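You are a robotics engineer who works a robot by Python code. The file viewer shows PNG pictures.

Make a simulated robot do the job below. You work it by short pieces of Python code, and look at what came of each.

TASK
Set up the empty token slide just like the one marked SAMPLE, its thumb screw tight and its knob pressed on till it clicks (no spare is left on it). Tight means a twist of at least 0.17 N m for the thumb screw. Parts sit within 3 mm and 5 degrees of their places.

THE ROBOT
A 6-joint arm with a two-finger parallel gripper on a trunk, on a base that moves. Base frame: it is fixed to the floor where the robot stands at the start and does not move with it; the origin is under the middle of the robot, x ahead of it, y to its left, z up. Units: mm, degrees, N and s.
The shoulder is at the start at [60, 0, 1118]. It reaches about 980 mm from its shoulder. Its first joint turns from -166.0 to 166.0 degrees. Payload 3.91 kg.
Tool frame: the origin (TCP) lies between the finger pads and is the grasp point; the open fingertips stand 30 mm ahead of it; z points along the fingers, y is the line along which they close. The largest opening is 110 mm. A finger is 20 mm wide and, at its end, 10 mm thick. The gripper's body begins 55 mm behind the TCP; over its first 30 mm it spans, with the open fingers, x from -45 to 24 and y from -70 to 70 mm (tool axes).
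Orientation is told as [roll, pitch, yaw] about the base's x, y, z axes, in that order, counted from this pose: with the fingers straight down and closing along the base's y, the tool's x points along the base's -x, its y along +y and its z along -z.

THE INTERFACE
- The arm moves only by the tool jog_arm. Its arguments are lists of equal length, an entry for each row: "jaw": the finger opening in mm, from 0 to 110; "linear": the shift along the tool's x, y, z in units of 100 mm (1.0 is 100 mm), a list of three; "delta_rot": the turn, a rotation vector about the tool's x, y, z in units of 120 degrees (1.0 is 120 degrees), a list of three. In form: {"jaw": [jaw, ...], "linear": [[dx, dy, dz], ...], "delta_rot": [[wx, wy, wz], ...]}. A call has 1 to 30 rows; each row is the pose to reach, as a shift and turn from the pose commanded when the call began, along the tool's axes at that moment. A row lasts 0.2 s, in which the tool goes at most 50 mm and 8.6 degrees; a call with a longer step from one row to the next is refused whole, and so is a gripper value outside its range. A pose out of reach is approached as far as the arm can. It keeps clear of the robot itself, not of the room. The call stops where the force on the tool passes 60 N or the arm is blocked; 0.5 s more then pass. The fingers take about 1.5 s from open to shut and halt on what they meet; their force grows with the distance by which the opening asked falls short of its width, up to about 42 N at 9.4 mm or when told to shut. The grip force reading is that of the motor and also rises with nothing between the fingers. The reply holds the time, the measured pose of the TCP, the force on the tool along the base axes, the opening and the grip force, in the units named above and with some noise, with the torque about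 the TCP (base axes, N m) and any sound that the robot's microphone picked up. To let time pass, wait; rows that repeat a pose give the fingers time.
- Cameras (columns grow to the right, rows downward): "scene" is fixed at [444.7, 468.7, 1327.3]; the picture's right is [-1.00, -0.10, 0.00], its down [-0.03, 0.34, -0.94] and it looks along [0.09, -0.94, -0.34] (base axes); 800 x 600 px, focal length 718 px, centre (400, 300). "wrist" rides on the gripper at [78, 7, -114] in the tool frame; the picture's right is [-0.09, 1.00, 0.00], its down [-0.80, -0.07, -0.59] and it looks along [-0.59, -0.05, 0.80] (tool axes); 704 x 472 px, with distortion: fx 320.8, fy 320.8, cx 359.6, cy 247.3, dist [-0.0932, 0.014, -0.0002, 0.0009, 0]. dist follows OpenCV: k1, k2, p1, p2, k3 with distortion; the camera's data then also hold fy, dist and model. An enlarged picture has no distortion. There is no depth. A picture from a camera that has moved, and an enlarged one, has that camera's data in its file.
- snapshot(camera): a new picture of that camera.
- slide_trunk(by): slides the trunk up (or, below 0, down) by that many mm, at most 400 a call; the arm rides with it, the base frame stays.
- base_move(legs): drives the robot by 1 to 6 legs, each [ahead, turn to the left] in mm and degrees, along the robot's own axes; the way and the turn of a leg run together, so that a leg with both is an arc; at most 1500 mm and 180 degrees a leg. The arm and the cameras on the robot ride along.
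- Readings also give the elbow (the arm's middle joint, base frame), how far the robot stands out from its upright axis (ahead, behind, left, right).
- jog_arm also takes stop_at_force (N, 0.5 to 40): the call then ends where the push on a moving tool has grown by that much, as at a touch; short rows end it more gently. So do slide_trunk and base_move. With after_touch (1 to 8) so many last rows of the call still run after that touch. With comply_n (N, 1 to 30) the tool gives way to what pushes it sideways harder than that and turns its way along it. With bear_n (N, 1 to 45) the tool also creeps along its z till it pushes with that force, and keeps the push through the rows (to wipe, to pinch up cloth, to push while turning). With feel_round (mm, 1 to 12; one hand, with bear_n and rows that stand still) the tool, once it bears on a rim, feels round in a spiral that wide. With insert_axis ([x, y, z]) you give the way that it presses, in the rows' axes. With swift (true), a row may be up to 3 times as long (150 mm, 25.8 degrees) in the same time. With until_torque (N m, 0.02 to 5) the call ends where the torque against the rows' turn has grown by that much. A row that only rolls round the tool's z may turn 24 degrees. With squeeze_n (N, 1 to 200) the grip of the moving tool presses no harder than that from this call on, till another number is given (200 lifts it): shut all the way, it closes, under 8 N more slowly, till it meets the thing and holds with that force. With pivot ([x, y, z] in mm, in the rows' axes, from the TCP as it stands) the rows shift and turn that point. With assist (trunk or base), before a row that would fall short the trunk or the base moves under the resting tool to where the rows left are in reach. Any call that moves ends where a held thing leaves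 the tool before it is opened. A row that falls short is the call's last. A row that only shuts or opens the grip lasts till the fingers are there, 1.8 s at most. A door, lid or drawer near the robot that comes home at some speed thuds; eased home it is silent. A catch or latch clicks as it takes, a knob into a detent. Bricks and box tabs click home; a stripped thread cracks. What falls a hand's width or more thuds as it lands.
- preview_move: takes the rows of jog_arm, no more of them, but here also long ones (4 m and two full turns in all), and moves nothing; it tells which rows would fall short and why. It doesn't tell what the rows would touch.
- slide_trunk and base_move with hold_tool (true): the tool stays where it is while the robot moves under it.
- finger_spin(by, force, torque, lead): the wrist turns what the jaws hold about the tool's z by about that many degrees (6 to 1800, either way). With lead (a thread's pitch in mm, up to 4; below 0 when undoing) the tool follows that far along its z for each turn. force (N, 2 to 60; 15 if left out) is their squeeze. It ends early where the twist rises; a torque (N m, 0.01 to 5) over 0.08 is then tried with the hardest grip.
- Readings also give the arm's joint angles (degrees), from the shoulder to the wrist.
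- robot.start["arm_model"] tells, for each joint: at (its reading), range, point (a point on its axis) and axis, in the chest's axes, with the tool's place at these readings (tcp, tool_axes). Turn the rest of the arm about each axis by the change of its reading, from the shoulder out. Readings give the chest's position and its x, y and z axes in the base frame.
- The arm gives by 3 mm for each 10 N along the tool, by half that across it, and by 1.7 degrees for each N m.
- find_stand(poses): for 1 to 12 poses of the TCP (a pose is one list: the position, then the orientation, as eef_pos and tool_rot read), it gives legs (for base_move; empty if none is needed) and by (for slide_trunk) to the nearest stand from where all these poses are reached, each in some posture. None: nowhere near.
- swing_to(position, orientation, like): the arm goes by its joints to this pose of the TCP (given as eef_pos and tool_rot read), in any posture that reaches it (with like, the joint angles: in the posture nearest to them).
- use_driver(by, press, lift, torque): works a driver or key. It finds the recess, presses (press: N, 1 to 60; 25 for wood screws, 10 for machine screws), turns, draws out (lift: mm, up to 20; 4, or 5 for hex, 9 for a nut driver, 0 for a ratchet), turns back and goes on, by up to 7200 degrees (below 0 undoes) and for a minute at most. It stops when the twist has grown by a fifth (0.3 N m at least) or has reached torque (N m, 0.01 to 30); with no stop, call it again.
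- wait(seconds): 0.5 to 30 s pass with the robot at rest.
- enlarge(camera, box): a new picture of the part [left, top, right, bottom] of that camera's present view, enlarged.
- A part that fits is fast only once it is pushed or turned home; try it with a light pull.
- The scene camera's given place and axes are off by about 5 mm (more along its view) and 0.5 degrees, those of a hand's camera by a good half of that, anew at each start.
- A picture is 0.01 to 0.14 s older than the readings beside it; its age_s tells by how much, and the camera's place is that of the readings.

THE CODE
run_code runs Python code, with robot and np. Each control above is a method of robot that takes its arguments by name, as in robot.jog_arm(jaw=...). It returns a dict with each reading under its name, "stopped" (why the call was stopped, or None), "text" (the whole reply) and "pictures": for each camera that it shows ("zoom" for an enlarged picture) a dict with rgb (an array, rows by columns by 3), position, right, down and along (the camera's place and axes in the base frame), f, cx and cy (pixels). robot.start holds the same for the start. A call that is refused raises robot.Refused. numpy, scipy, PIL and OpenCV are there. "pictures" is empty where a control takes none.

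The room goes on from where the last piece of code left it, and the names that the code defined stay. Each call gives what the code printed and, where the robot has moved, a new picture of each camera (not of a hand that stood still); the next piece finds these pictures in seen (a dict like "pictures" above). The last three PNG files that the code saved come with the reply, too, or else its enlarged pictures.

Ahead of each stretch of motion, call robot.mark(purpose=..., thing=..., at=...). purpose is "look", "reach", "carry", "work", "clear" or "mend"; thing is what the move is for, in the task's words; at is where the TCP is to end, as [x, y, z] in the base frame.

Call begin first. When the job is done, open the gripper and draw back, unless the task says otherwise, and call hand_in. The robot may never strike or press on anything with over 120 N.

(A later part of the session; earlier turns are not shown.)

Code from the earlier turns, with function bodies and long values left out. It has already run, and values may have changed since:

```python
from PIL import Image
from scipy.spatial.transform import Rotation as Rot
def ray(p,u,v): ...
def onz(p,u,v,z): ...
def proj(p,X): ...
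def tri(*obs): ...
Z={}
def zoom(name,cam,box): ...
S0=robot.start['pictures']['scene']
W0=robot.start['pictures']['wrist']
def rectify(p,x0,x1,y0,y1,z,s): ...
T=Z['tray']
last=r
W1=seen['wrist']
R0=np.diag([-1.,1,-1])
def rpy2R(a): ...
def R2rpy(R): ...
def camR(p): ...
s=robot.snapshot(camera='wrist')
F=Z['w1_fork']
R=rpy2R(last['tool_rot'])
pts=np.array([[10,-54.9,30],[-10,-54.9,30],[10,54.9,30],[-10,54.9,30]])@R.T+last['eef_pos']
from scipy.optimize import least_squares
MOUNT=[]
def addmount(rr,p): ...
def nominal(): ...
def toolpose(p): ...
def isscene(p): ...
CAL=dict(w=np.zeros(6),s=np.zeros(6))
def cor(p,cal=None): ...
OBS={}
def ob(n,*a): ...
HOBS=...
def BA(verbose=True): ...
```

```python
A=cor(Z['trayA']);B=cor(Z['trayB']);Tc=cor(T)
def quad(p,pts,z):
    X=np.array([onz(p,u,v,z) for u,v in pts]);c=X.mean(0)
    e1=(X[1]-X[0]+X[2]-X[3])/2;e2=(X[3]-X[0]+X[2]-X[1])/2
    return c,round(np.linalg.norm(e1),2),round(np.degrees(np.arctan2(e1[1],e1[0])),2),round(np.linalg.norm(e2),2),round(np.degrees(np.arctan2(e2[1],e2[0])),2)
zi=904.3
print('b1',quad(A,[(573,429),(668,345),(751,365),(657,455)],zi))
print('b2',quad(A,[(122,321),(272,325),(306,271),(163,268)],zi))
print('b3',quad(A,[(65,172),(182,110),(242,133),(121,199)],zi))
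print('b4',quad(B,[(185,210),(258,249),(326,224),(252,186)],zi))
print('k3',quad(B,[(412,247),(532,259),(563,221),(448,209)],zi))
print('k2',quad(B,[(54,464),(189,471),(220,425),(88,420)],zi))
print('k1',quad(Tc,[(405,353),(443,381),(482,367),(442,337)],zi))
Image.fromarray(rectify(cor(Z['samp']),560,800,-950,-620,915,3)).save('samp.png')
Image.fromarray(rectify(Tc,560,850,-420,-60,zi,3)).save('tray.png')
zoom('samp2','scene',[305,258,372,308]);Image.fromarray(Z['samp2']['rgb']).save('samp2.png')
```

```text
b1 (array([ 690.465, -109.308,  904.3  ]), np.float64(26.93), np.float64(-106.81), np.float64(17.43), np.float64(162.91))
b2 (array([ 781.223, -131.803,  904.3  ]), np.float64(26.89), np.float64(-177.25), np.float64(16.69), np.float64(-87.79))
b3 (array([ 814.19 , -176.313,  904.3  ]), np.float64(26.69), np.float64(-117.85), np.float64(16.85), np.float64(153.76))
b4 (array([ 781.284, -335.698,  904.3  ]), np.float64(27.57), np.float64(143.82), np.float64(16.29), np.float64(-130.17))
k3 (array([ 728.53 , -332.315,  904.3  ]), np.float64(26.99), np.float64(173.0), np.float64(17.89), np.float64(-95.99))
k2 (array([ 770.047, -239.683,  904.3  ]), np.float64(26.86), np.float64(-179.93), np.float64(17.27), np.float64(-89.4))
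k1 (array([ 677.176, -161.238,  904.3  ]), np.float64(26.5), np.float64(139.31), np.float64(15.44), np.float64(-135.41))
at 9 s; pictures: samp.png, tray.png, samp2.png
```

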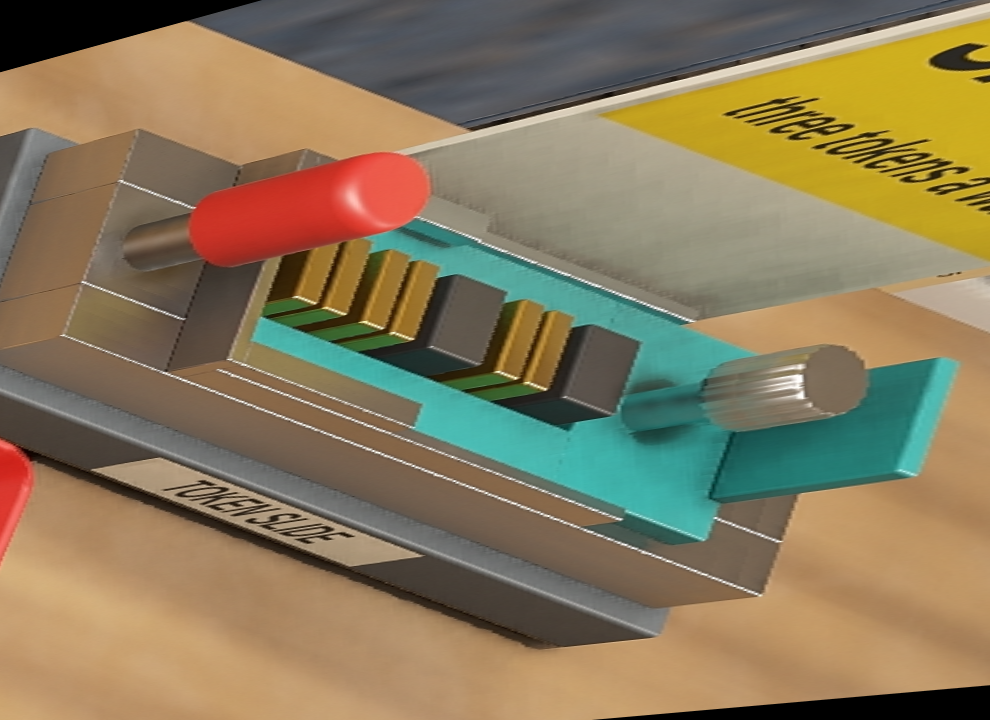

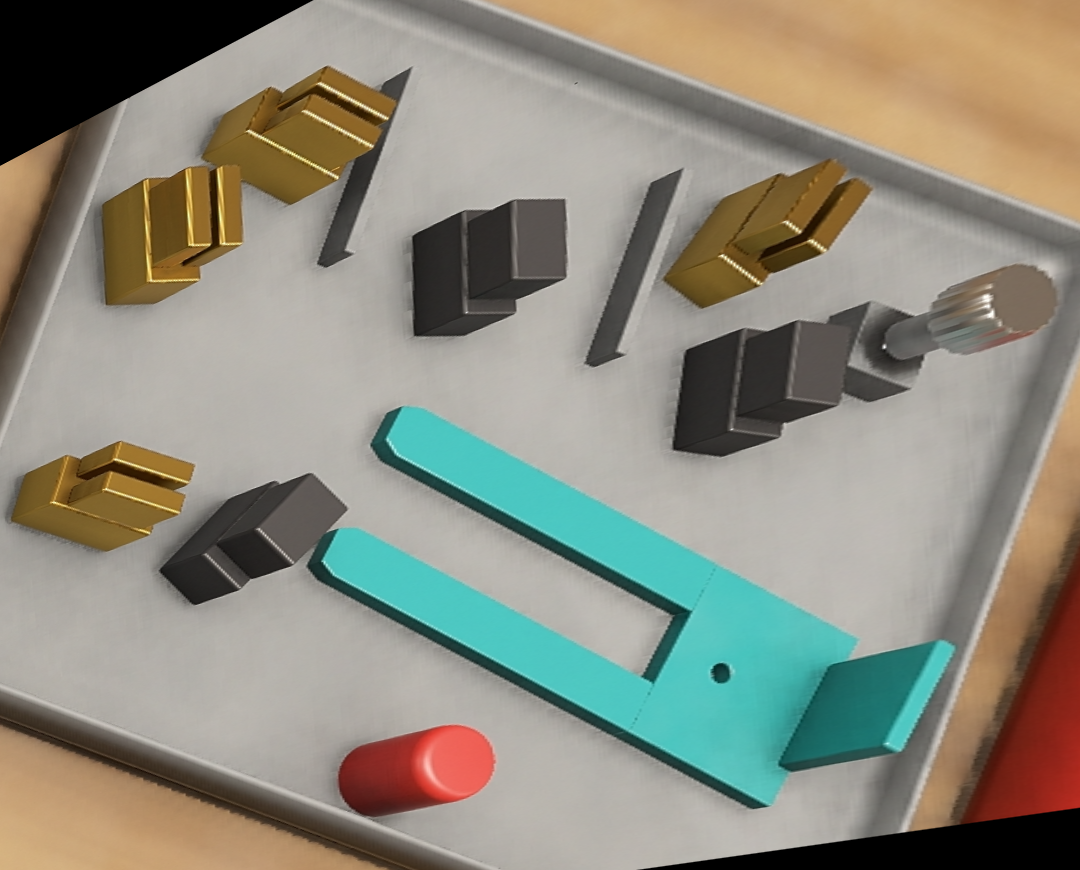

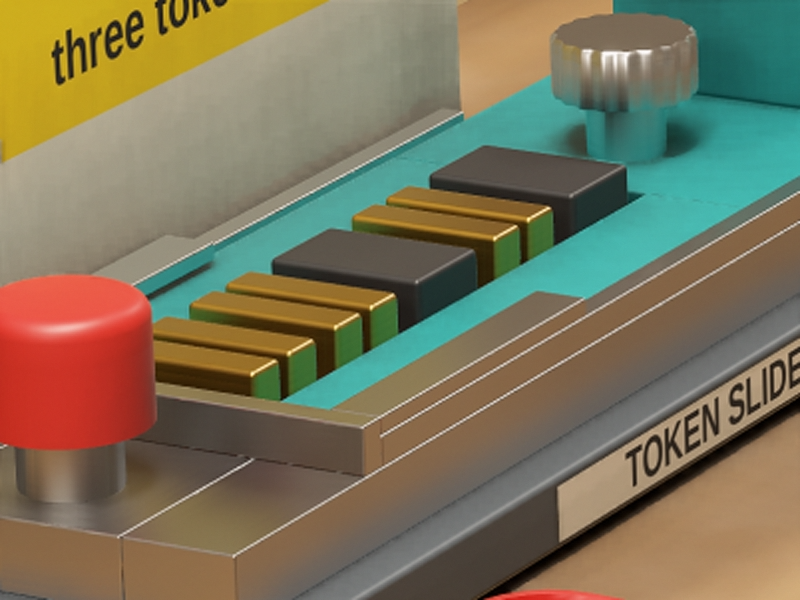

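```python
from scipy.spatial.transform import Slerp
ST=dict(jaw=110.,P=None,R=None)
def measure():
    p=robot.snapshot(camera='wrist')['pictures']['wrist'];return toolpose(p)
def sync():
    ST['P'],ST['R']=measure()
def rows(Ps,Rs,jaws):
    P0,Rr=ST['P'],ST['R']
    return dict(jaw=[float(j) for j in jaws],linear=[(Rr.T@(np.array(p)-P0)/100).tolist() for p in Ps],delta_rot=[(np.degrees(Rot.from_matrix(Rr.T@R).as_rotvec())/120).tolist() for R in Rs])
def brief(r):
    print(' | '.join(l for l in r['text'].split('\n') if not l.startswith(('elbow','trunk','robot x','stands','chest'))))
def run(Ps,Rs,jaws,**kw):
    global last
    r=robot.jog_arm(**rows(Ps,Rs,jaws),**kw);last=r
    ST['P'],ST['R'],ST['jaw']=np.array(Ps[-1],float),Rs[-1],jaws[-1]
    p=r['pictures'].get('wrist') or robot.snapshot(camera='wrist')['pictures']['wrist']
    addmount(r,p);Pm,Rm=toolpose(p)
    brief(r);print('   cmd',ST['P'],R2rpy(ST['R']),'meas',Pm,R2rpy(Rm))
    if r['stopped'] or 'bear_n' in kw or 'comply_n' in kw: ST['P'],ST['R']=Pm,Rm
    return r
def rounded(pts,rad):
    pts=[np.array(p,float) for p in pts];out=[pts[0]]
    for i in range(1,len(pts)-1):
        a,b,c=pts[i-1:i+2];la=np.linalg.norm(b-a);lc=np.linalg.norm(c-b)
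        ra=min(rad,la*(0.65 if i==1 else .5));rc=min(rad,lc*(0.65 if i==len(pts)-2 else .5))
        A=b+(a-b)*ra/la;C=b+(c-b)*rc/lc
        for t in np.linspace(0,1,20): out.append((1-t)**2*A+2*t*(1-t)*b+t*t*C)
    out.append(pts[-1]);out=np.array(out)
    s=np.r_[0,np.cumsum(np.linalg.norm(np.diff(out,axis=0),axis=1)+1e-9)]
    u=np.linspace(0,s[-1],400)
    return np.stack([np.interp(u,s,out[:,k]) for k in range(3)],1),u
def plan(way,R1=None,jaw=None,rad=100,v=46,w=7.8,rot_span=(0,0),ramp=3,nmin=2):
    R1=ST['R'] if R1 is None else R1;jaw=ST['jaw'] if jaw is None else jaw
    X,u=rounded([ST['P']]+list(way),rad);L=u[-1]
    ang=np.degrees(Rot.from_matrix(ST['R'].T@R1).magnitude())
    fr=np.clip((u-rot_span[0])/max(L-rot_span[0]-rot_span[1],1e-9),0,1)
    cost=np.r_[0,np.cumsum(np.maximum(np.diff(u)/v,np.diff(fr)*ang/w))]
    n=max(nmin,int(np.ceil(cost[-1])))
    while True:
        k=np.arange(1,n+1);sp=np.minimum(1,np.minimum(k,n+1-k)/(ramp+.5))
        if sp.sum()>=cost[-1]: break
        n+=1
    assert n<=30,n
    c=np.cumsum(sp)/sp.sum()*cost[-1];sl=Slerp([0,1],Rot.from_matrix([ST['R'],R1]))
    Ps=np.stack([np.interp(c,cost,X[:,k]) for k in range(3)],1);f=np.clip(np.interp(c,cost,fr),0,1)
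    return list(Ps),list(sl(f).as_matrix()),[jaw]*n
def go(way,R1=None,jaw=None,kw={},**a):
    return run(*plan(way,R1,jaw,**a),**kw)
def yawR(y): return rpy2R([0,0,y])
sync()
print(robot.preview_move(**rows([[690.5,-109.3,990],[690.5,-109.3,926],[781,-132,1000],[781,-132,926],[781,-336,1000],[365,-855,1020],[362,-896,940]],[yawR(y) for y in (-17,-17,-87,-87,-126,-94,-94)],[40]*7))['text'])
robot.mark(purpose='reach',thing='first brass token insert',at=[690.5,-109.3,927])
r=go([[690.5,-109.3,1040],[690.5,-109.3,985]],yawR(-17),42,rad=150,rot_span=(0,20))
print(r['pictures'].keys())
```

```text
would fall short: row 5, 6 (row 5: joint 6 at its end (1 is at the shoulder); short by 43.0 mm and 62.0 degrees; another posture of the arm reaches the last pose; with assist the robot looks for a place from which the rows are in reach)
time: 12.4 | eef_pos: [691.7, -110.4, 985.1] | tool_rot: [0.1, -0.1, -17.1] | force: [0.2, -0.1, -0.9] | moment: [0.0, -0.02, -0.02] | finger_gap: 42.5 | gripper_force: 0.0 | joint angles: [46.5, 44.4, 0.0, 81.4, 0.0, 54.0, 33.7] | joints allow a turn about the tool's z of: [130.0, -200.0]
   cmd [ 690.5 -109.3  985. ] [  0.   0. -17.] meas [ 691.985 -110.306  985.548] [  0.142  -0.149 -17.099]
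dict_keys([])
at 12 s; pictures: scene, wrist
```

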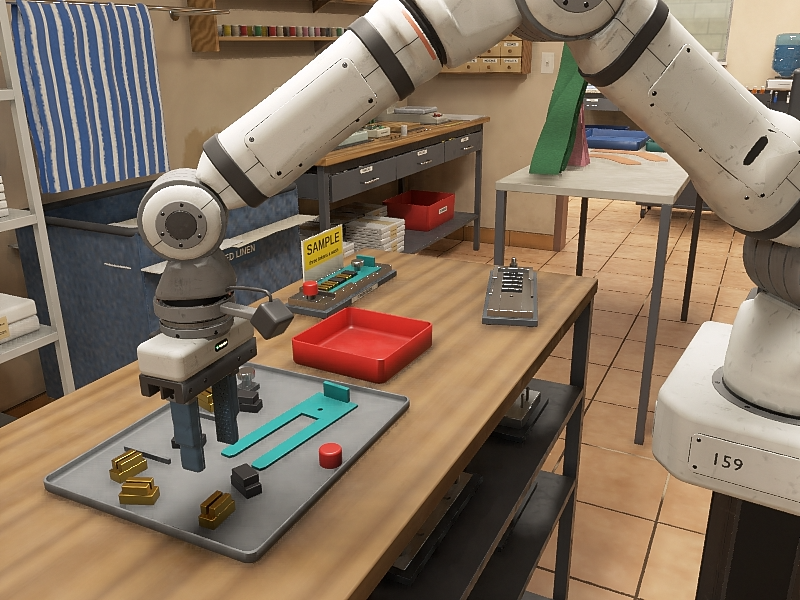

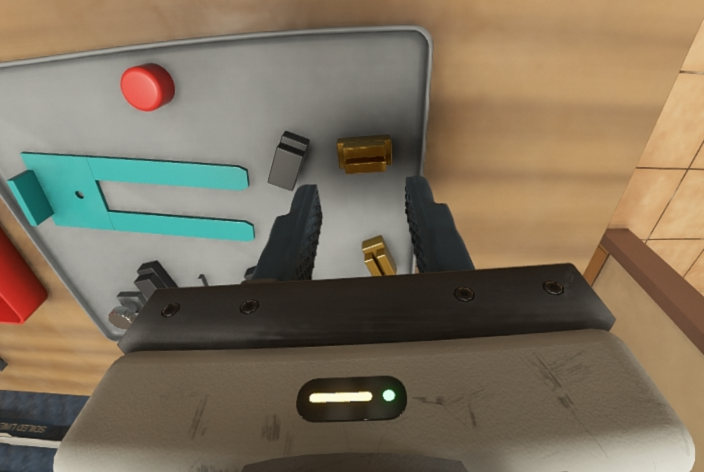

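```python
Z['W2']=seen['wrist']
zoom('w2_b1','wrist',[295,125,435,219])
zoom('w2_fork','wrist',[0,135,150,240])
zoom('w2_tips','wrist',[190,125,330,250])
```

```text
at 12 s; pictures: 031_zoom.png, 032_zoom.png, 033_zoom.png
```

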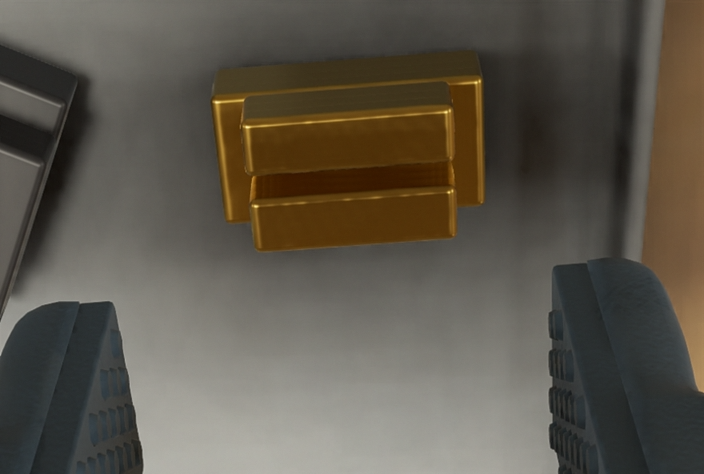

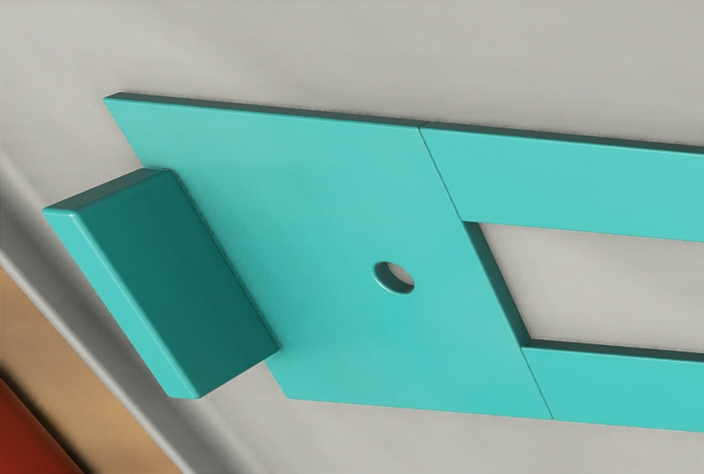

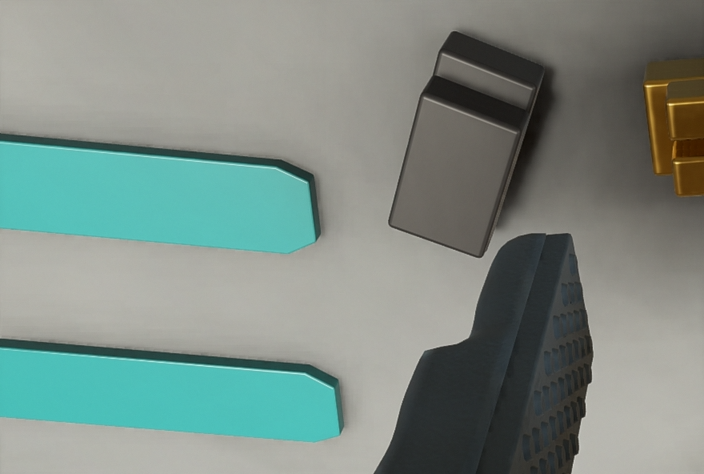

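```python
ob('hole',('w2_fork',394,277.5));ob('corner',('w2_fork',103,98));ob('corner2',('w2_fork',288,399),('w1_fork',153,67))
ob('in2',('w2_fork',463,221));ob('in1',('w2_fork',522,347))
ob('seam1',('w2_fork',418,127),('w1_fork',380,208),('tray',691,222));ob('seam2',('w2_fork',553,419),('w1_fork',189,218),('tray',579,182))
ob('b1a',('trayA',572,430),('w2_b1',457,237));ob('b1b',('trayA',668,344),('w2_b1',255,252));ob('b1c',('trayA',752,365),('w2_b1',243,120));ob('b1d',('trayA',657,454),('w2_b1',452,107))
ob('k1a',('tray',405,353),('w2_tips',482,258));ob('k1b',('tray',442,337),('w2_tips',388,224))
HOBS+= [('w2_b1','W2',1,-1,42.3,113,301),('w2_b1','W2',1,1,42.3,552,266)]
P=BA()
p=cor(Z['w2_b1'])
for z in (903,904,905):print(quad(p,[(243,120),(452,107),(457,237),(255,252)],z))
for z in (893,894,895,896):print(quad(p,[(211,97),(483,78),(485,205),(226,223)],z))
for z in (882,883,884,885):print(onz(p,217,69,z),onz(p,478,51,z))
print(onz(p,211,97,895),onz(p,483,78,895))
```

```text
w [ 0.755  1.745  0.014 -0.014 -0.582 -0.104] [0.346 0.655 0.692 0.205 0.093 0.105]
s [-4.126  2.443 -1.383  0.391 -0.186  0.629] [2.795 2.548 1.672 0.16  0.184 0.125]
fing [ 9.772  0.764 30.012] rms 0.5935417512601574 max 3.474276103817109
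pin [ 361.332 -902.253  926.398] [('empty', 1.0), ('w_empty', 1.5)]
basec [ 314.236 -921.632  892.038] [('empty', 0.8), ('w_empty', 1.1)]
bodyc1 [ 322.516 -915.199  904.63 ] [('empty', 1.2), ('w_empty', 1.7)]
bodyc2 [ 398.051 -922.053  904.652] [('empty', 0.1), ('w_empty', 0.1)]
lipend [ 330.001 -812.126  912.938] [('empty', 0.3), ('w_empty', 0.4)]
hole [ 634.07  -332.968  886.147] [('tray', 1.8), ('w1_fork', 0.3), ('w2_fork', 0.3)]
corner [ 587.532 -349.924  886.155] [('tray', 1.6), ('w1_fork', 0.4), ('w2_fork', 0.4)]
in1 [ 655.751 -322.628  885.728] [('tray', 0.6), ('w1_fork', 1.4), ('w2_fork', 1.0)]
in2 [ 630.51  -309.091  886.154] [('tray', 1.0), ('w1_fork', 0.6), ('w2_fork', 0.1)]
k3top [ 717.942 -323.435  903.479] [('tray', 0.1), ('w1_fork', 0.1)]
corner2 [ 645.781 -380.967  886.218] [('w2_fork', 0.7), ('w1_fork', 1.1)]
seam1 [ 613.71  -300.477  886.16 ] [('w2_fork', 0.2), ('w1_fork', 1.3), ('tray', 1.0)]
seam2 [ 671.636 -331.433  886.148] [('w2_fork', 1.1), ('w1_fork', 0.8), ('tray', 3.4)]
b1a [704.813 -98.662 904.209] [('trayA', 0.2), ('w2_b1', 0.2)]
b1b [ 696.633 -124.155  904.387] [('trayA', 0.4), ('w2_b1', 0.3)]
b1c [ 679.552 -118.217  905.133] [('trayA', 0.4), ('w2_b1', 0.3)]
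b1d [688.245 -93.46  904.117] [('trayA', 1.3), ('w2_b1', 0.8)]
k1a [ 693.6   -162.053  905.46 ] [('tray', 0.1), ('w2_tips', 0.1)]
k1b [ 681.524 -174.873  904.685] [('tray', 5.2), ('w2_tips', 0.7)]
(array([ 692.859, -108.84 ,  903.   ]), np.float64(26.74), np.float64(71.77), np.float64(17.66), np.float64(-18.32))
(array([ 692.494, -108.7  ,  904.   ]), np.float64(26.61), np.float64(71.77), np.float64(17.57), np.float64(-18.32))
(array([ 692.13 , -108.559,  905.   ]), np.float64(26.47), np.float64(71.77), np.float64(17.48), np.float64(-18.32))
(array([ 692.788, -108.856,  893.   ]), np.float64(35.89), np.float64(71.79), np.float64(17.52), np.float64(-18.14))
(array([ 692.441, -108.722,  894.   ]), np.float64(35.72), np.float64(71.79), np.float64(17.44), np.float64(-18.14))
(array([ 692.095, -108.589,  895.   ]), np.float64(35.54), np.float64(71.79), np.float64(17.36), np.float64(-18.14))
(array([ 691.748, -108.455,  896.   ]), np.float64(35.37), np.float64(71.79), np.float64(17.27), np.float64(-18.14))
[ 678.701 -122.993  882.   ] [690.036 -88.949 882.   ]
[ 678.436 -122.802  883.   ] [689.719 -88.913 883.   ]
[ 678.17 -122.61  884.  ] [689.403 -88.877 884.   ]
[ 677.905 -122.419  885.   ] [689.086 -88.841 885.   ]
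[ 678.262 -122.76   895.   ] [689.434 -89.015 895.   ]
at 12 s; pictures: none, as the robot has not moved
```

```python
del OBS['k1b'];del OBS['k1a']
sync()
r=go([[692.4,-108.7,950],[692.4,-108.7,926.5]],yawR(-18.2),38,v=25,rad=15,ramp=2,rot_span=(0,15))
zoom('w3_pre','wrist',[295,160,435,254])
r=run([ST['P']],[ST['R']],[0],squeeze_n=20)
zoom('w3_held','wrist',[305,165,422,244])
zoom('s3','scene',[150,440,283,540])
```

```text
time: 13.6 | eef_pos: [691.5, -109.3, 927.7] | tool_rot: [-0.2, 0.1, -17.9] | force: [-0.7, 0.1, -0.2] | moment: [0.01, -0.03, -0.03] | finger_gap: 38.4 | gripper_force: 0.0 | joint angles: [46.4, 49.6, 0.0, 81.9, 0.0, 48.8, 34.6] | joints allow a turn about the tool's z of: [130.0, -200.0]
   cmd [ 692.4 -108.7  926.5] [  0.    0.  -18.2] meas [ 691.619 -108.931  925.98 ] [ -0.059   0.222 -17.805]
time: 15.7 | eef_pos: [692.1, -107.5, 925.4] | tool_rot: [-0.2, 0.2, -18.2] | force: [1.0, 0.3, 0.1] | mean force: [-0.03, -0.25, -0.02] | moment: [-0.03, -0.02, 0.0] | finger_gap: 0.0 | gripper_force: 18.1 | joint angles: [46.3, 49.7, 0.0, 81.6, 0.0, 48.9, 35.0] | joints allow a turn about the tool's z of: [130.0, -200.0]
   cmd [ 692.4 -108.7  926.5] [  0.    0.  -18.2] meas [ 692.815 -107.878  924.708] [ -0.118   0.129 -18.203]
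at 16 s; pictures: scene, wrist, 037_zoom.png, 040_zoom.png, 041_zoom.png
```

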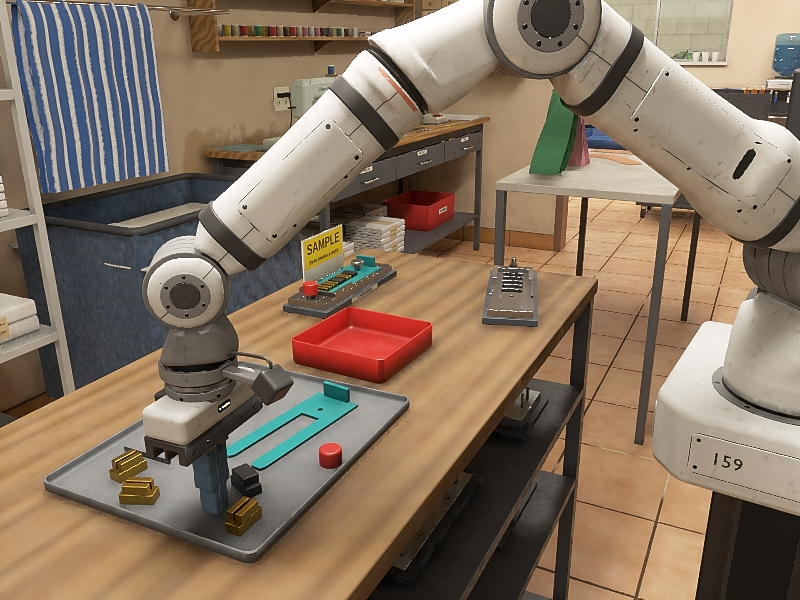

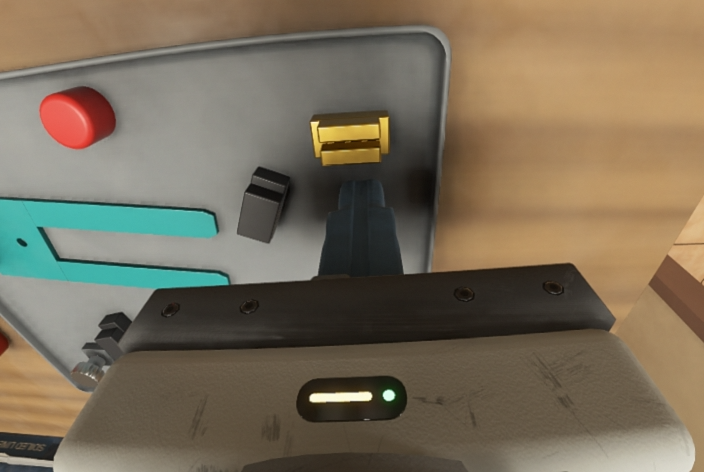

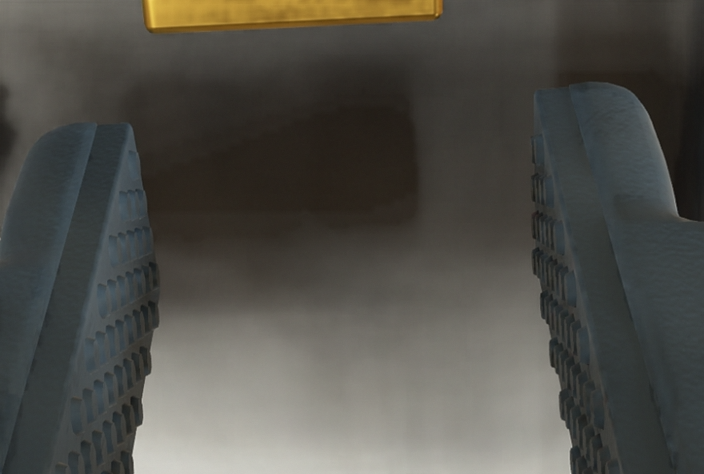

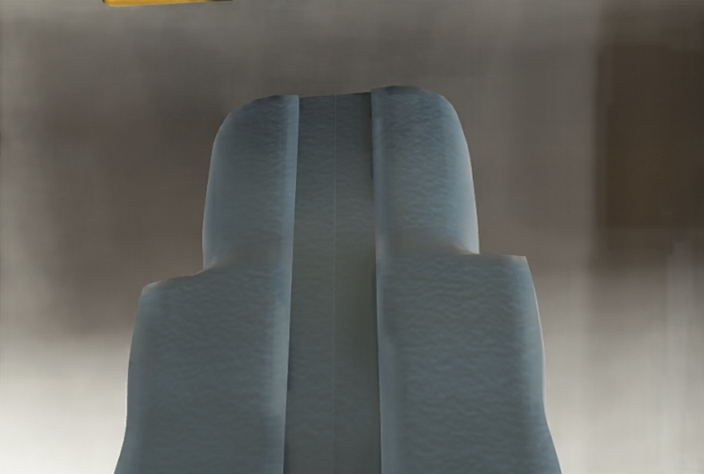

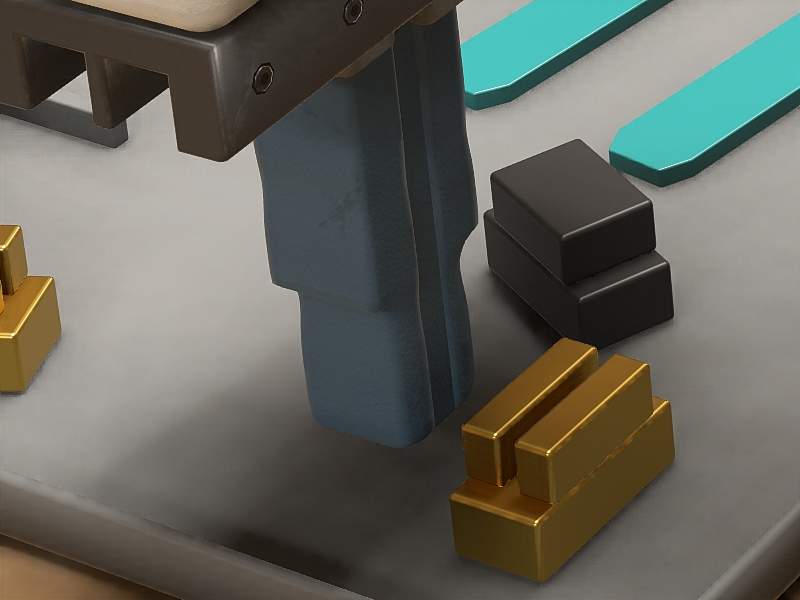

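```python
Z['W3']=seen['wrist']
zoom('w3_b1','wrist',[292,100,409,179])
zoom('w3_fork','wrist',[0,185,140,279])
zoom('s3_empty','scene',[450,245,570,335])
p=cor(Z['w3_pre']);print(onz(p,147,33,904.4),onz(p,443,19,904.4))
print(quad(cor(Z['s3']),[(461,428),(563,337),(649,362),(547,455)],904.4))
for i in range(3):print(measure()[0])
```

```text
[ 665.537 -116.512  904.4  ] [674.661 -91.522 904.4  ]
(array([ 663.081, -100.916,  904.4  ]), np.float64(26.99), np.float64(-109.64), np.float64(17.04), np.float64(160.57))
[ 692.815 -107.878  924.708]
[ 692.815 -107.878  924.708]
[ 692.815 -107.878  924.708]
at 16 s; pictures: 043_zoom.png, 044_zoom.png, 045_zoom.png
```

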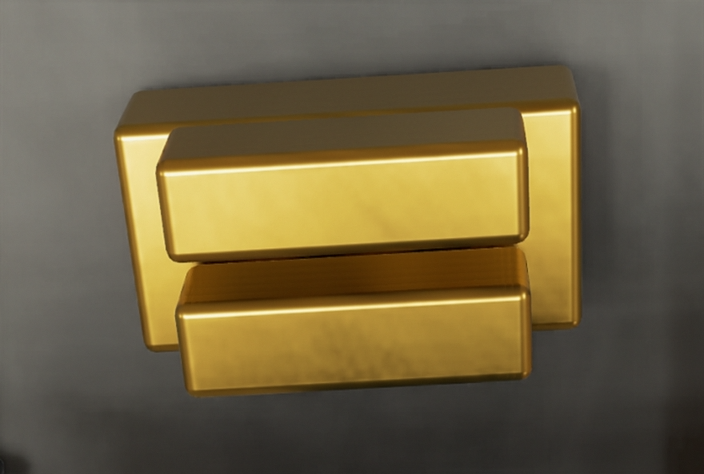

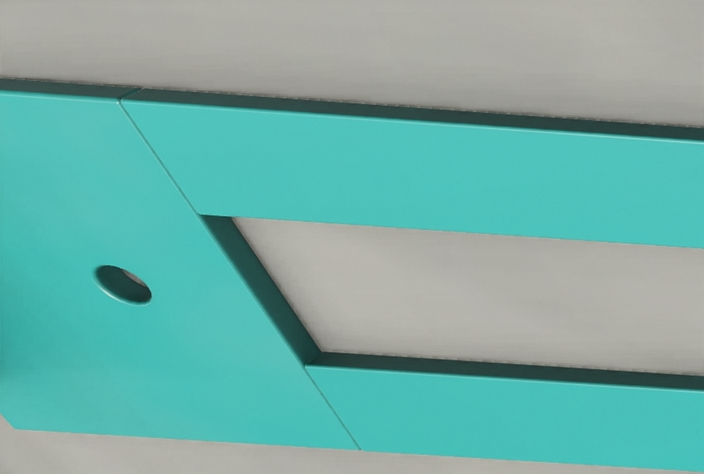

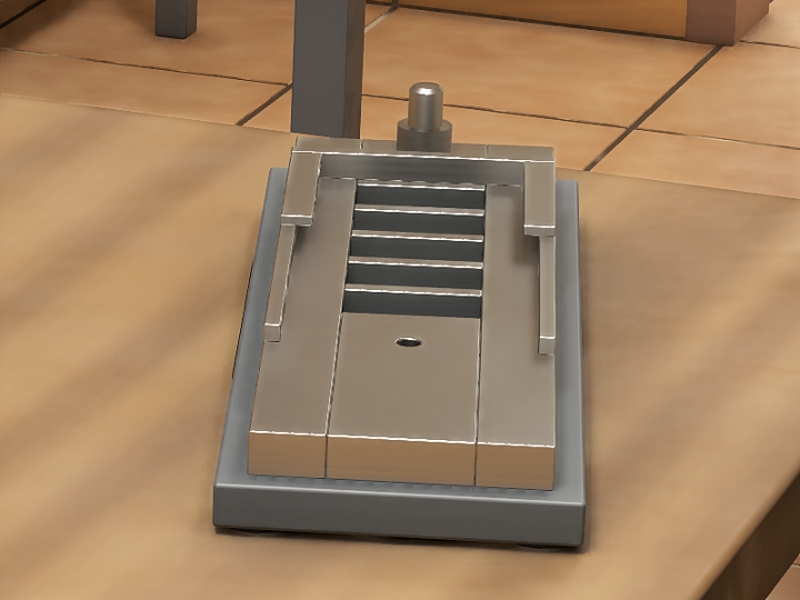

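```python
ob('hole',('w3_fork',123,284.5));ob('in2',('w3_fork',199,214));ob('in1',('w3_fork',304,365));ob('seam1',('w3_fork',118,99));ob('seam2',('w3_fork',361,450))
ob('c1a',('s3',460,429),('w3_b1',533,378));ob('c1b',('s3',563,336),('w3_b1',187,398));ob('c1c',('s3',650,362),('w3_b1',155,168));ob('c1d',('s3',547,454),('w3_b1',528,146))
HOBS+=[('w3_held','W3',1,-1,-1.4,334,94),('w3_pre','w3_pre',1,-1,38.3,132,122),('w3_pre','w3_pre',1,1,38.3,534,89)]
P=BA()
p=cor(Z['w3_b1'])
for z in (903,904,905):print(quad(p,[(155,168),(528,146),(533,378),(187,398)],z))
for z in (893,894,895,896):print(quad(p,[(113,131),(580,104),(581,328),(146,352)],z))
p=cor(Z['w3_pre']);print(onz(p,147,33,904.4),onz(p,443,19,904.4))
p=cor(Z['w3_b1']);print(onz(p,187,398,904.4),onz(p,533,378,904.4))
print(np.array([m[0] for m in MOUNT]))
```

```text
w [ 0.446  3.095 -0.855  0.34  -0.546 -0.092] [0.29  0.441 0.614 0.107 0.078 0.097]
s [-3.519 -2.348 -4.228  0.108 -0.194  0.409] [2.37  2.334 1.707 0.143 0.155 0.109]
fing [ 9.788  0.85  30.113] rms 0.8481644539583428 max 3.9900092219395447
pin [ 360.75  -903.333  924.8  ] [('empty', 1.2), ('w_empty', 1.9)]
basec [ 313.391 -922.966  890.382] [('empty', 0.7), ('w_empty', 0.9)]
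bodyc1 [ 321.749 -916.447  903.042] [('empty', 1.0), ('w_empty', 1.5)]
bodyc2 [ 397.482 -923.275  902.663] [('empty', 0.2), ('w_empty', 0.2)]
lipend [ 329.122 -812.774  911.855] [('empty', 0.7), ('w_empty', 0.9)]
hole [ 633.82  -334.016  884.754] [('tray', 1.6), ('w1_fork', 0.4), ('w2_fork', 6.0), ('w3_fork', 1.1)]
corner [ 586.668 -351.169  885.949] [('tray', 3.5), ('w1_fork', 0.9), ('w2_fork', 0.7)]
in1 [ 655.582 -323.774  884.423] [('tray', 0.9), ('w1_fork', 1.9), ('w2_fork', 4.2), ('w3_fork', 1.0)]
in2 [ 630.128 -310.16   884.819] [('tray', 1.2), ('w1_fork', 0.6), ('w2_fork', 4.8), ('w3_fork', 1.3)]
k3top [ 718.037 -324.266  901.993] [('tray', 0.0), ('w1_fork', 0.0)]
corner2 [ 645.201 -382.221  885.73 ] [('w2_fork', 0.5), ('w1_fork', 0.8)]
seam1 [ 613.295 -301.586  884.825] [('w2_fork', 5.7), ('w1_fork', 1.5), ('tray', 1.0), ('w3_fork', 1.3)]
seam2 [ 671.672 -332.579  884.668] [('w2_fork', 3.8), ('w1_fork', 1.4), ('tray', 3.6), ('w3_fork', 3.4)]
b1a [704.785 -98.713 903.591] [('trayA', 0.6), ('w2_b1', 0.4)]
b1b [ 696.603 -124.439  903.626] [('trayA', 0.2), ('w2_b1', 0.2)]
b1c [ 679.385 -118.453  904.496] [('trayA', 0.5), ('w2_b1', 0.4)]
b1d [688.101 -93.47  903.601] [('trayA', 1.6), ('w2_b1', 0.9)]
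c1a [675.455 -91.173 903.646] [('s3', 0.5), ('w3_b1', 0.2)]
c1b [ 666.134 -116.396  904.2  ] [('s3', 0.7), ('w3_b1', 0.3)]
c1c [ 649.749 -110.467  904.343] [('s3', 0.3), ('w3_b1', 0.1)]
c1d [659.028 -85.209 904.318] [('s3', 1.1), ('w3_b1', 0.4)]
(array([ 662.882, -101.013,  903.   ]), np.float64(27.13), np.float64(70.04), np.float64(17.45), np.float64(-19.94))
(array([ 662.596, -100.844,  904.   ]), np.float64(26.93), np.float64(70.04), np.float64(17.32), np.float64(-19.94))
(array([ 662.311, -100.675,  905.   ]), np.float64(26.74), np.float64(70.04), np.float64(17.2), np.float64(-19.94))
(array([ 662.656, -100.966,  893.   ]), np.float64(35.98), np.float64(69.87), np.float64(17.52), np.float64(-20.0))
(array([ 662.391, -100.808,  894.   ]), np.float64(35.73), np.float64(69.87), np.float64(17.41), np.float64(-20.0))
(array([ 662.126, -100.651,  895.   ]), np.float64(35.49), np.float64(69.87), np.float64(17.29), np.float64(-20.0))
(array([ 661.861, -100.493,  896.   ]), np.float64(35.25), np.float64(69.87), np.float64(17.17), np.float64(-20.0))
[ 665.569 -116.912  904.4  ] [674.775 -91.714 904.4  ]
[ 666.048 -116.342  904.4  ] [675.153 -91.101 904.4  ]
[[  77.7      5.701 -115.19 ]
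 [  78.486    7.502 -114.1  ]
 [  77.871    6.734 -115.225]
 [  77.705    6.623 -112.788]
 [  77.118    6.275 -113.354]]
at 16 s; pictures: none, as the robot has not moved
```

```python
robot.mark(purpose='mend',thing='first brass token insert',at=[662.6,-100.8,926.3])
sync()
Ps,Rs,J=plan([[662.6,-100.8,926.3]],yawR(-20),39,v=14,ramp=1)
r=run([ST['P']]+Ps,[ST['R']]+Rs,[39]+J)
zoom('w4_pre','wrist',[295,165,435,259])
```

```text
time: 17.5 | eef_pos: [662.5, -100.5, 928.6] | tool_rot: [-0.1, 0.0, -19.8] | force: [0.0, -0.2, -0.2] | moment: [0.02, 0.01, 0.03] | finger_gap: 39.3 | gripper_force: 0.0 | joint angles: [44.9, 46.4, 0.0, 88.0, -0.1, 45.6, 38.1] | joints allow a turn about the tool's z of: [130.0, -210.0]
   cmd [ 662.6 -100.8  926.3] [  0.   0. -20.] meas [664.428 -99.859 928.987] [ -0.14   -0.048 -19.725]
at 18 s; pictures: scene, wrist, 052_zoom.png
```

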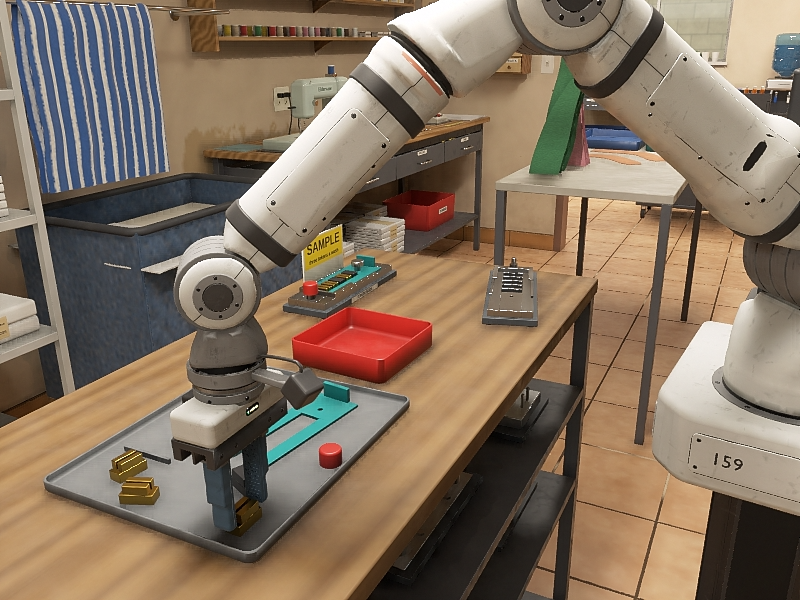

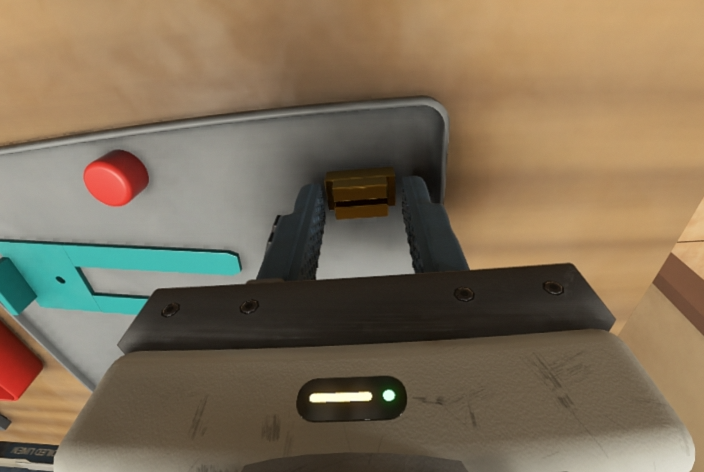

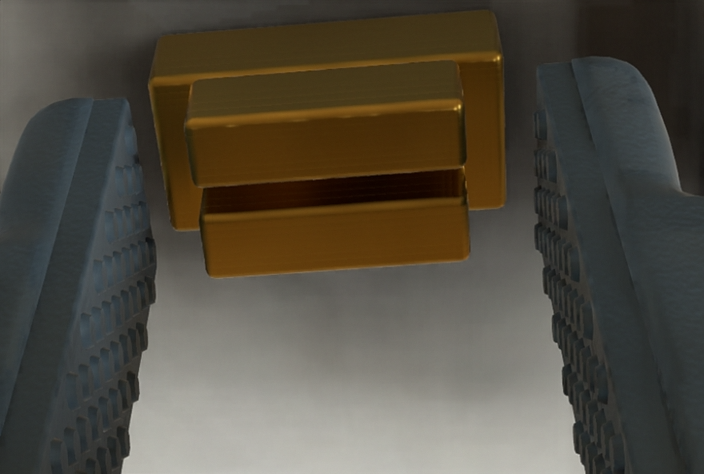

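```python
Z['W4']=seen['wrist']
p=cor(Z['w4_pre'])
for z in (903,904,905):print(quad(p,[(184,124),(464,103),(471,259),(207,279)],z))
for z in (893,894,895):print(quad(p,[(147,82),(504,55),(507,207),(172,232)],z))
zoom('w4_fork','wrist',[20,225,160,319])
p=cor(Z['w4_fork'])
for n in ('hole','in1','in2','seam1','seam2'):print(n,proj(p,P[n]))
zoom('s4','scene',[150,440,283,540])
Pm,Rm=toolpose(Z['w4_pre']);print(Pm,toolpose(Z['W4'])[0],measure()[0])
print(proj(cor(Z['s4']),Pm+np.array([[9.8,20.4,30],[9.8,-20.4,30]])@Rm.T))
Pm,Rm=toolpose(Z['W3']);print(proj(cor(Z['s3']),Pm+np.array([[9.8,0,30]])@Rm.T))
```

```text
(array([ 665.039, -100.776,  903.   ]), np.float64(27.43), np.float64(70.17), np.float64(17.64), np.float64(-19.97))
(array([ 664.553, -100.542,  904.   ]), np.float64(27.24), np.float64(70.17), np.float64(17.51), np.float64(-19.97))
(array([ 664.068, -100.308,  905.   ]), np.float64(27.05), np.float64(70.17), np.float64(17.39), np.float64(-19.97))
(array([ 664.812, -100.692,  893.   ]), np.float64(36.61), np.float64(70.03), np.float64(17.63), np.float64(-20.04))
(array([ 664.359, -100.474,  894.   ]), np.float64(36.37), np.float64(70.03), np.float64(17.51), np.float64(-20.04))
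(array([ 663.907, -100.256,  895.   ]), np.float64(36.13), np.float64(70.03), np.float64(17.39), np.float64(-20.04))
hole [[217.567 256.445]]
in1 [[376.144 321.307]]
in2 [[289.617 195.875]]
seam1 [[223.703 100.907]]
seam2 [[421.709 393.541]]
[664.428 -99.859 928.987] [664.428 -99.859 928.987] [664.428 -99.859 928.987]
[[517.058 512.151]
 [669.63  370.062]]
[[447.834 420.925]]
at 18 s; pictures: 054_zoom.png, 055_zoom.png
```

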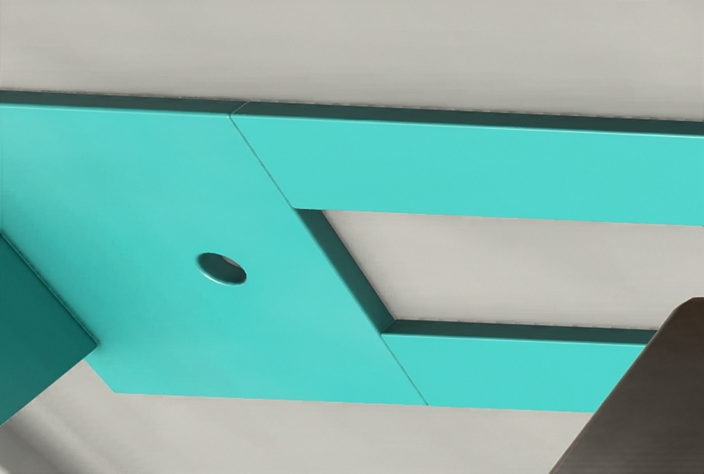

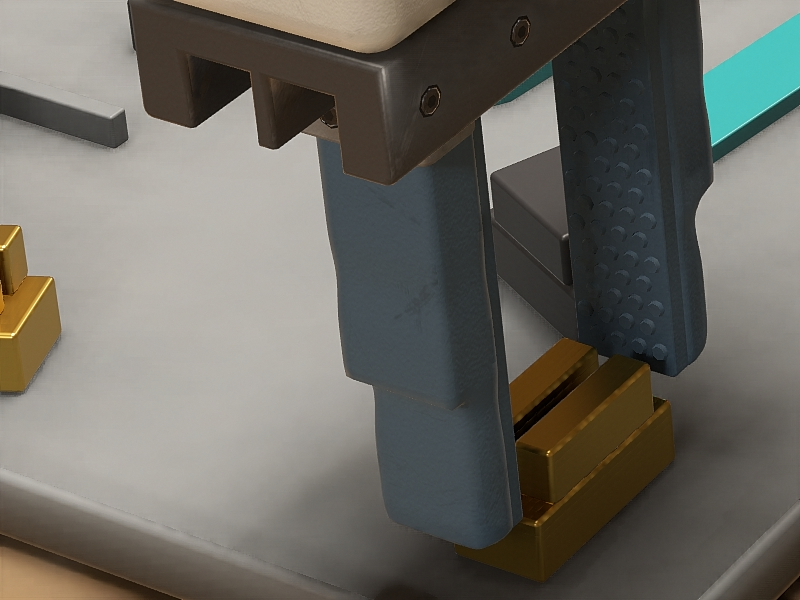

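```python
TC=np.array([78,6.7,-114.1]);RC=nominal()[1]
def nominal(): return TC,RC
def H(P,R):
    M=np.eye(4);M[:3,:3]=R;M[:3,3]=P;return M
inv=np.linalg.inv
def Hrpy(P,a): return H(P,rpy2R(a))
# rebuild dead reckoning
c1=H(*toolpose(W1))
c2=Hrpy([690.5,-109.3,985],[0,0,-17])
c3=c2@inv(Hrpy([691.985,-110.306,985.548],[0.142,-0.149,-17.099]))@Hrpy([692.4,-108.7,926.5],[0,0,-18.2])
c4=c3@inv(Hrpy([692.815,-107.878,924.708],[-0.118,0.129,-18.203]))@Hrpy([662.6,-100.8,926.3],[0,0,-20])
SEG=[ # (stop id, cmd, [measured...])
 [1,c1,[Hrpy([508.7,-415.1,1145.0],[0,0,63.1]),H(*toolpose(W1))]],
 [2,c2,[Hrpy([691.7,-110.4,985.1],[.1,-.1,-17.1]),H(*toolpose(Z['W2']))]],
 [3,c3,[Hrpy([691.5,-109.3,927.7],[-.2,.1,-17.9]),H(*toolpose(Z['w3_pre']))]],
 [4,c3.copy(),[Hrpy([692.1,-107.5,925.4],[-.2,.2,-18.2]),H(*toolpose(Z['W3']))]],
 [5,c4,[Hrpy([662.5,-100.5,928.6],[-.1,0,-19.8]),H(*toolpose(Z['W4']))]]]
def pert(M,e,c=None):
    c=M[:3,3] if c is None else c
    Rr=Rot.from_rotvec(np.radians(e[3:])).as_matrix()
    return H(Rr@(M[:3,3]-c)+c+e[:3],Rr@M[:3,:3])
def hdiff(A,B): return np.r_[A[:3,3]-B[:3,3],np.degrees(Rot.from_matrix(A[:3,:3]@B[:3,:3].T).as_rotvec())]
STOP={0:Hrpy([138.8,-431.9,1144.6],[0.05,0,0])};ADJ={}
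def refit(show=False):
    c=SEG[-1][1][:3,3].copy()
    f=lambda e:np.concatenate([hdiff(m,pert(s[1],e,c))/np.array([.8,.8,.8,.12,.12,.15]) for s in SEG for m in s[2]])
    e=least_squares(f,np.zeros(6),loss='soft_l1',f_scale=2).x
    for s in SEG:
        s[1]=pert(s[1],e,c);STOP[s[0]]=s[1]
        if show: print(s[0],s[1][:3,3],R2rpy(s[1][:3,:3]),*[hdiff(m,s[1]).round(2) for m in s[2]])
    ST['P'],ST['R']=SEG[-1][1][:3,3].copy(),SEG[-1][1][:3,:3].copy()
refit(True);ST['stop']=5
for n in Z:
    if not isscene(Z[n]):
        Z[n]['stop']=0 if n in('W0','w_empty','base') else 3 if n=='w3_pre' else {'1':1,'2':2,'3':4,'4':5}[n[1]]
def stoppose(i,adj=None):
    adj=ADJ if adj is None else adj
    return pert(STOP[i],adj.get(i,np.zeros(6)))
def cor(p,cal=None,adj=None,M=None):
    cal=cal or CAL
    if isscene(p): e=cal['s'];Rc=Rot.from_matrix(camR(p)).as_matrix();pos=p['position']
    else:
        e=cal['w'];M=stoppose(p['stop'],adj) if M is None else M;Rc=M[:3,:3]@RC;pos=M[:3,3]+M[:3,:3]@TC
    q=dict(p);q['position']=pos+Rc@e[:3]
    q['right'],q['down'],q['along']=(Rc@Rot.from_rotvec(np.radians(e[3:])).as_matrix()).T
    return q
def zoom(name,cam,box):
    r=robot.enlarge(camera=cam,box=[int(round(b)) for b in box]); Z[name]=r['pictures']['zoom'];Z[name]['stop']=ST['stop']; return Z[name]
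def snap(name,cam='wrist'):
    Z[name]=robot.snapshot(camera=cam)['pictures'][cam];Z[name]['stop']=ST['stop'];return Z[name]
def record(r,newseg):
    global last
    last=r;ST['stop']+=1
    p=snap('cur');ms=[Hrpy(r['eef_pos'],r['tool_rot']),H(*toolpose(p))]
    if newseg: SEG.clear()
    SEG.append([ST['stop'],H(ST['P'],ST['R']),ms]);refit()
    brief(r);print('   stop',ST['stop'],'est',ST['P'],R2rpy(ST['R']),'cam',ms[1][:3,3])
def run(Ps,Rs,jaws,**kw):
    r=robot.jog_arm(**rows(Ps,Rs,jaws),**kw)
    ST['P'],ST['R'],ST['jaw']=np.array(Ps[-1],float),Rs[-1],jaws[-1]
    record(r,bool(r['stopped']) or 'bear_n' in kw or 'comply_n' in kw)
    return r
p=cor(Z['w3_pre']);print(onz(p,147,33,904.4),onz(p,443,19,904.4))
p=cor(Z['w3_b1']);print(onz(p,187,398,904.4),onz(p,533,378,904.4));print(quad(p,[(155,168),(528,146),(533,378),(187,398)],904.4))
p=cor(Z['w4_pre']);print(quad(p,[(184,124),(464,103),(471,259),(207,279)],904.4))
g=ST['P']+[0,0,-1.2]
r=run([g,g],[ST['R']]*2,[39,0],squeeze_n=20)
zoom('w6_held','wrist',[302,160,419,239]);zoom('s6','scene',[150,440,283,540])
```

```text
1 [ 509.152 -415.578 1145.368] [-0.076 -0.027 63.009] [-0.45  0.48 -0.37  0.01  0.08  0.09] [-1.2   0.33 -0.35  0.    0.03  0.02]
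2 [ 691.883 -109.687  985.446] [  0.009  -0.031 -17.017] [-0.18 -0.71 -0.35  0.07 -0.09 -0.08] [ 0.03 -0.85  0.86  0.03 -0.15 -0.13]
3 [ 692.139 -108.176  926.395] [ -0.135   0.116 -18.118] [-0.64 -1.12  1.31 -0.07  0.01  0.22] [-0.55 -0.86 -0.22  0.1   0.11  0.3 ]
4 [ 692.139 -108.176  926.395] [ -0.135   0.116 -18.118] [-0.04  0.68 -0.99 -0.04  0.1  -0.08] [ 0.83  0.1  -1.67  0.03  0.01 -0.1 ]
5 [ 661.914 -101.142  927.98 ] [ -0.017  -0.014 -19.915] [ 0.59  0.64  0.62 -0.07  0.04  0.12] [ 3.04  1.21  1.1  -0.13  0.01  0.19]
[ 666.177 -116.013  904.4  ] [675.517 -90.826 904.4  ]
[ 665.763 -116.976  904.4  ] [674.93 -91.41 904.4 ]
(array([ 662.124, -101.226,  904.4  ]), np.float64(27.18), np.float64(70.14), np.float64(17.48), np.float64(-19.84))
(array([ 660.783, -101.345,  904.4  ]), np.float64(26.95), np.float64(69.91), np.float64(17.32), np.float64(-20.16))
time: 19.0 | eef_pos: [662.9, -100.0, 926.9] | tool_rot: [-0.2, 0.1, -19.8] | force: [-0.5, -0.6, 0.3] | moment: [0.0, -0.02, -0.02] | finger_gap: 26.7 | gripper_force: 20.7 | joint angles: [44.8, 46.6, 0.0, 88.1, -0.1, 45.5, 38.1] | joints allow a turn about the tool's z of: [130.0, -210.0]
   stop 6 est [ 662.08  -100.984  926.723] [ -0.042   0.002 -19.904] cam [ 662.932 -100.468  926.387]
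at 19 s; pictures: scene, wrist, 059_zoom.png, 060_zoom.png
```

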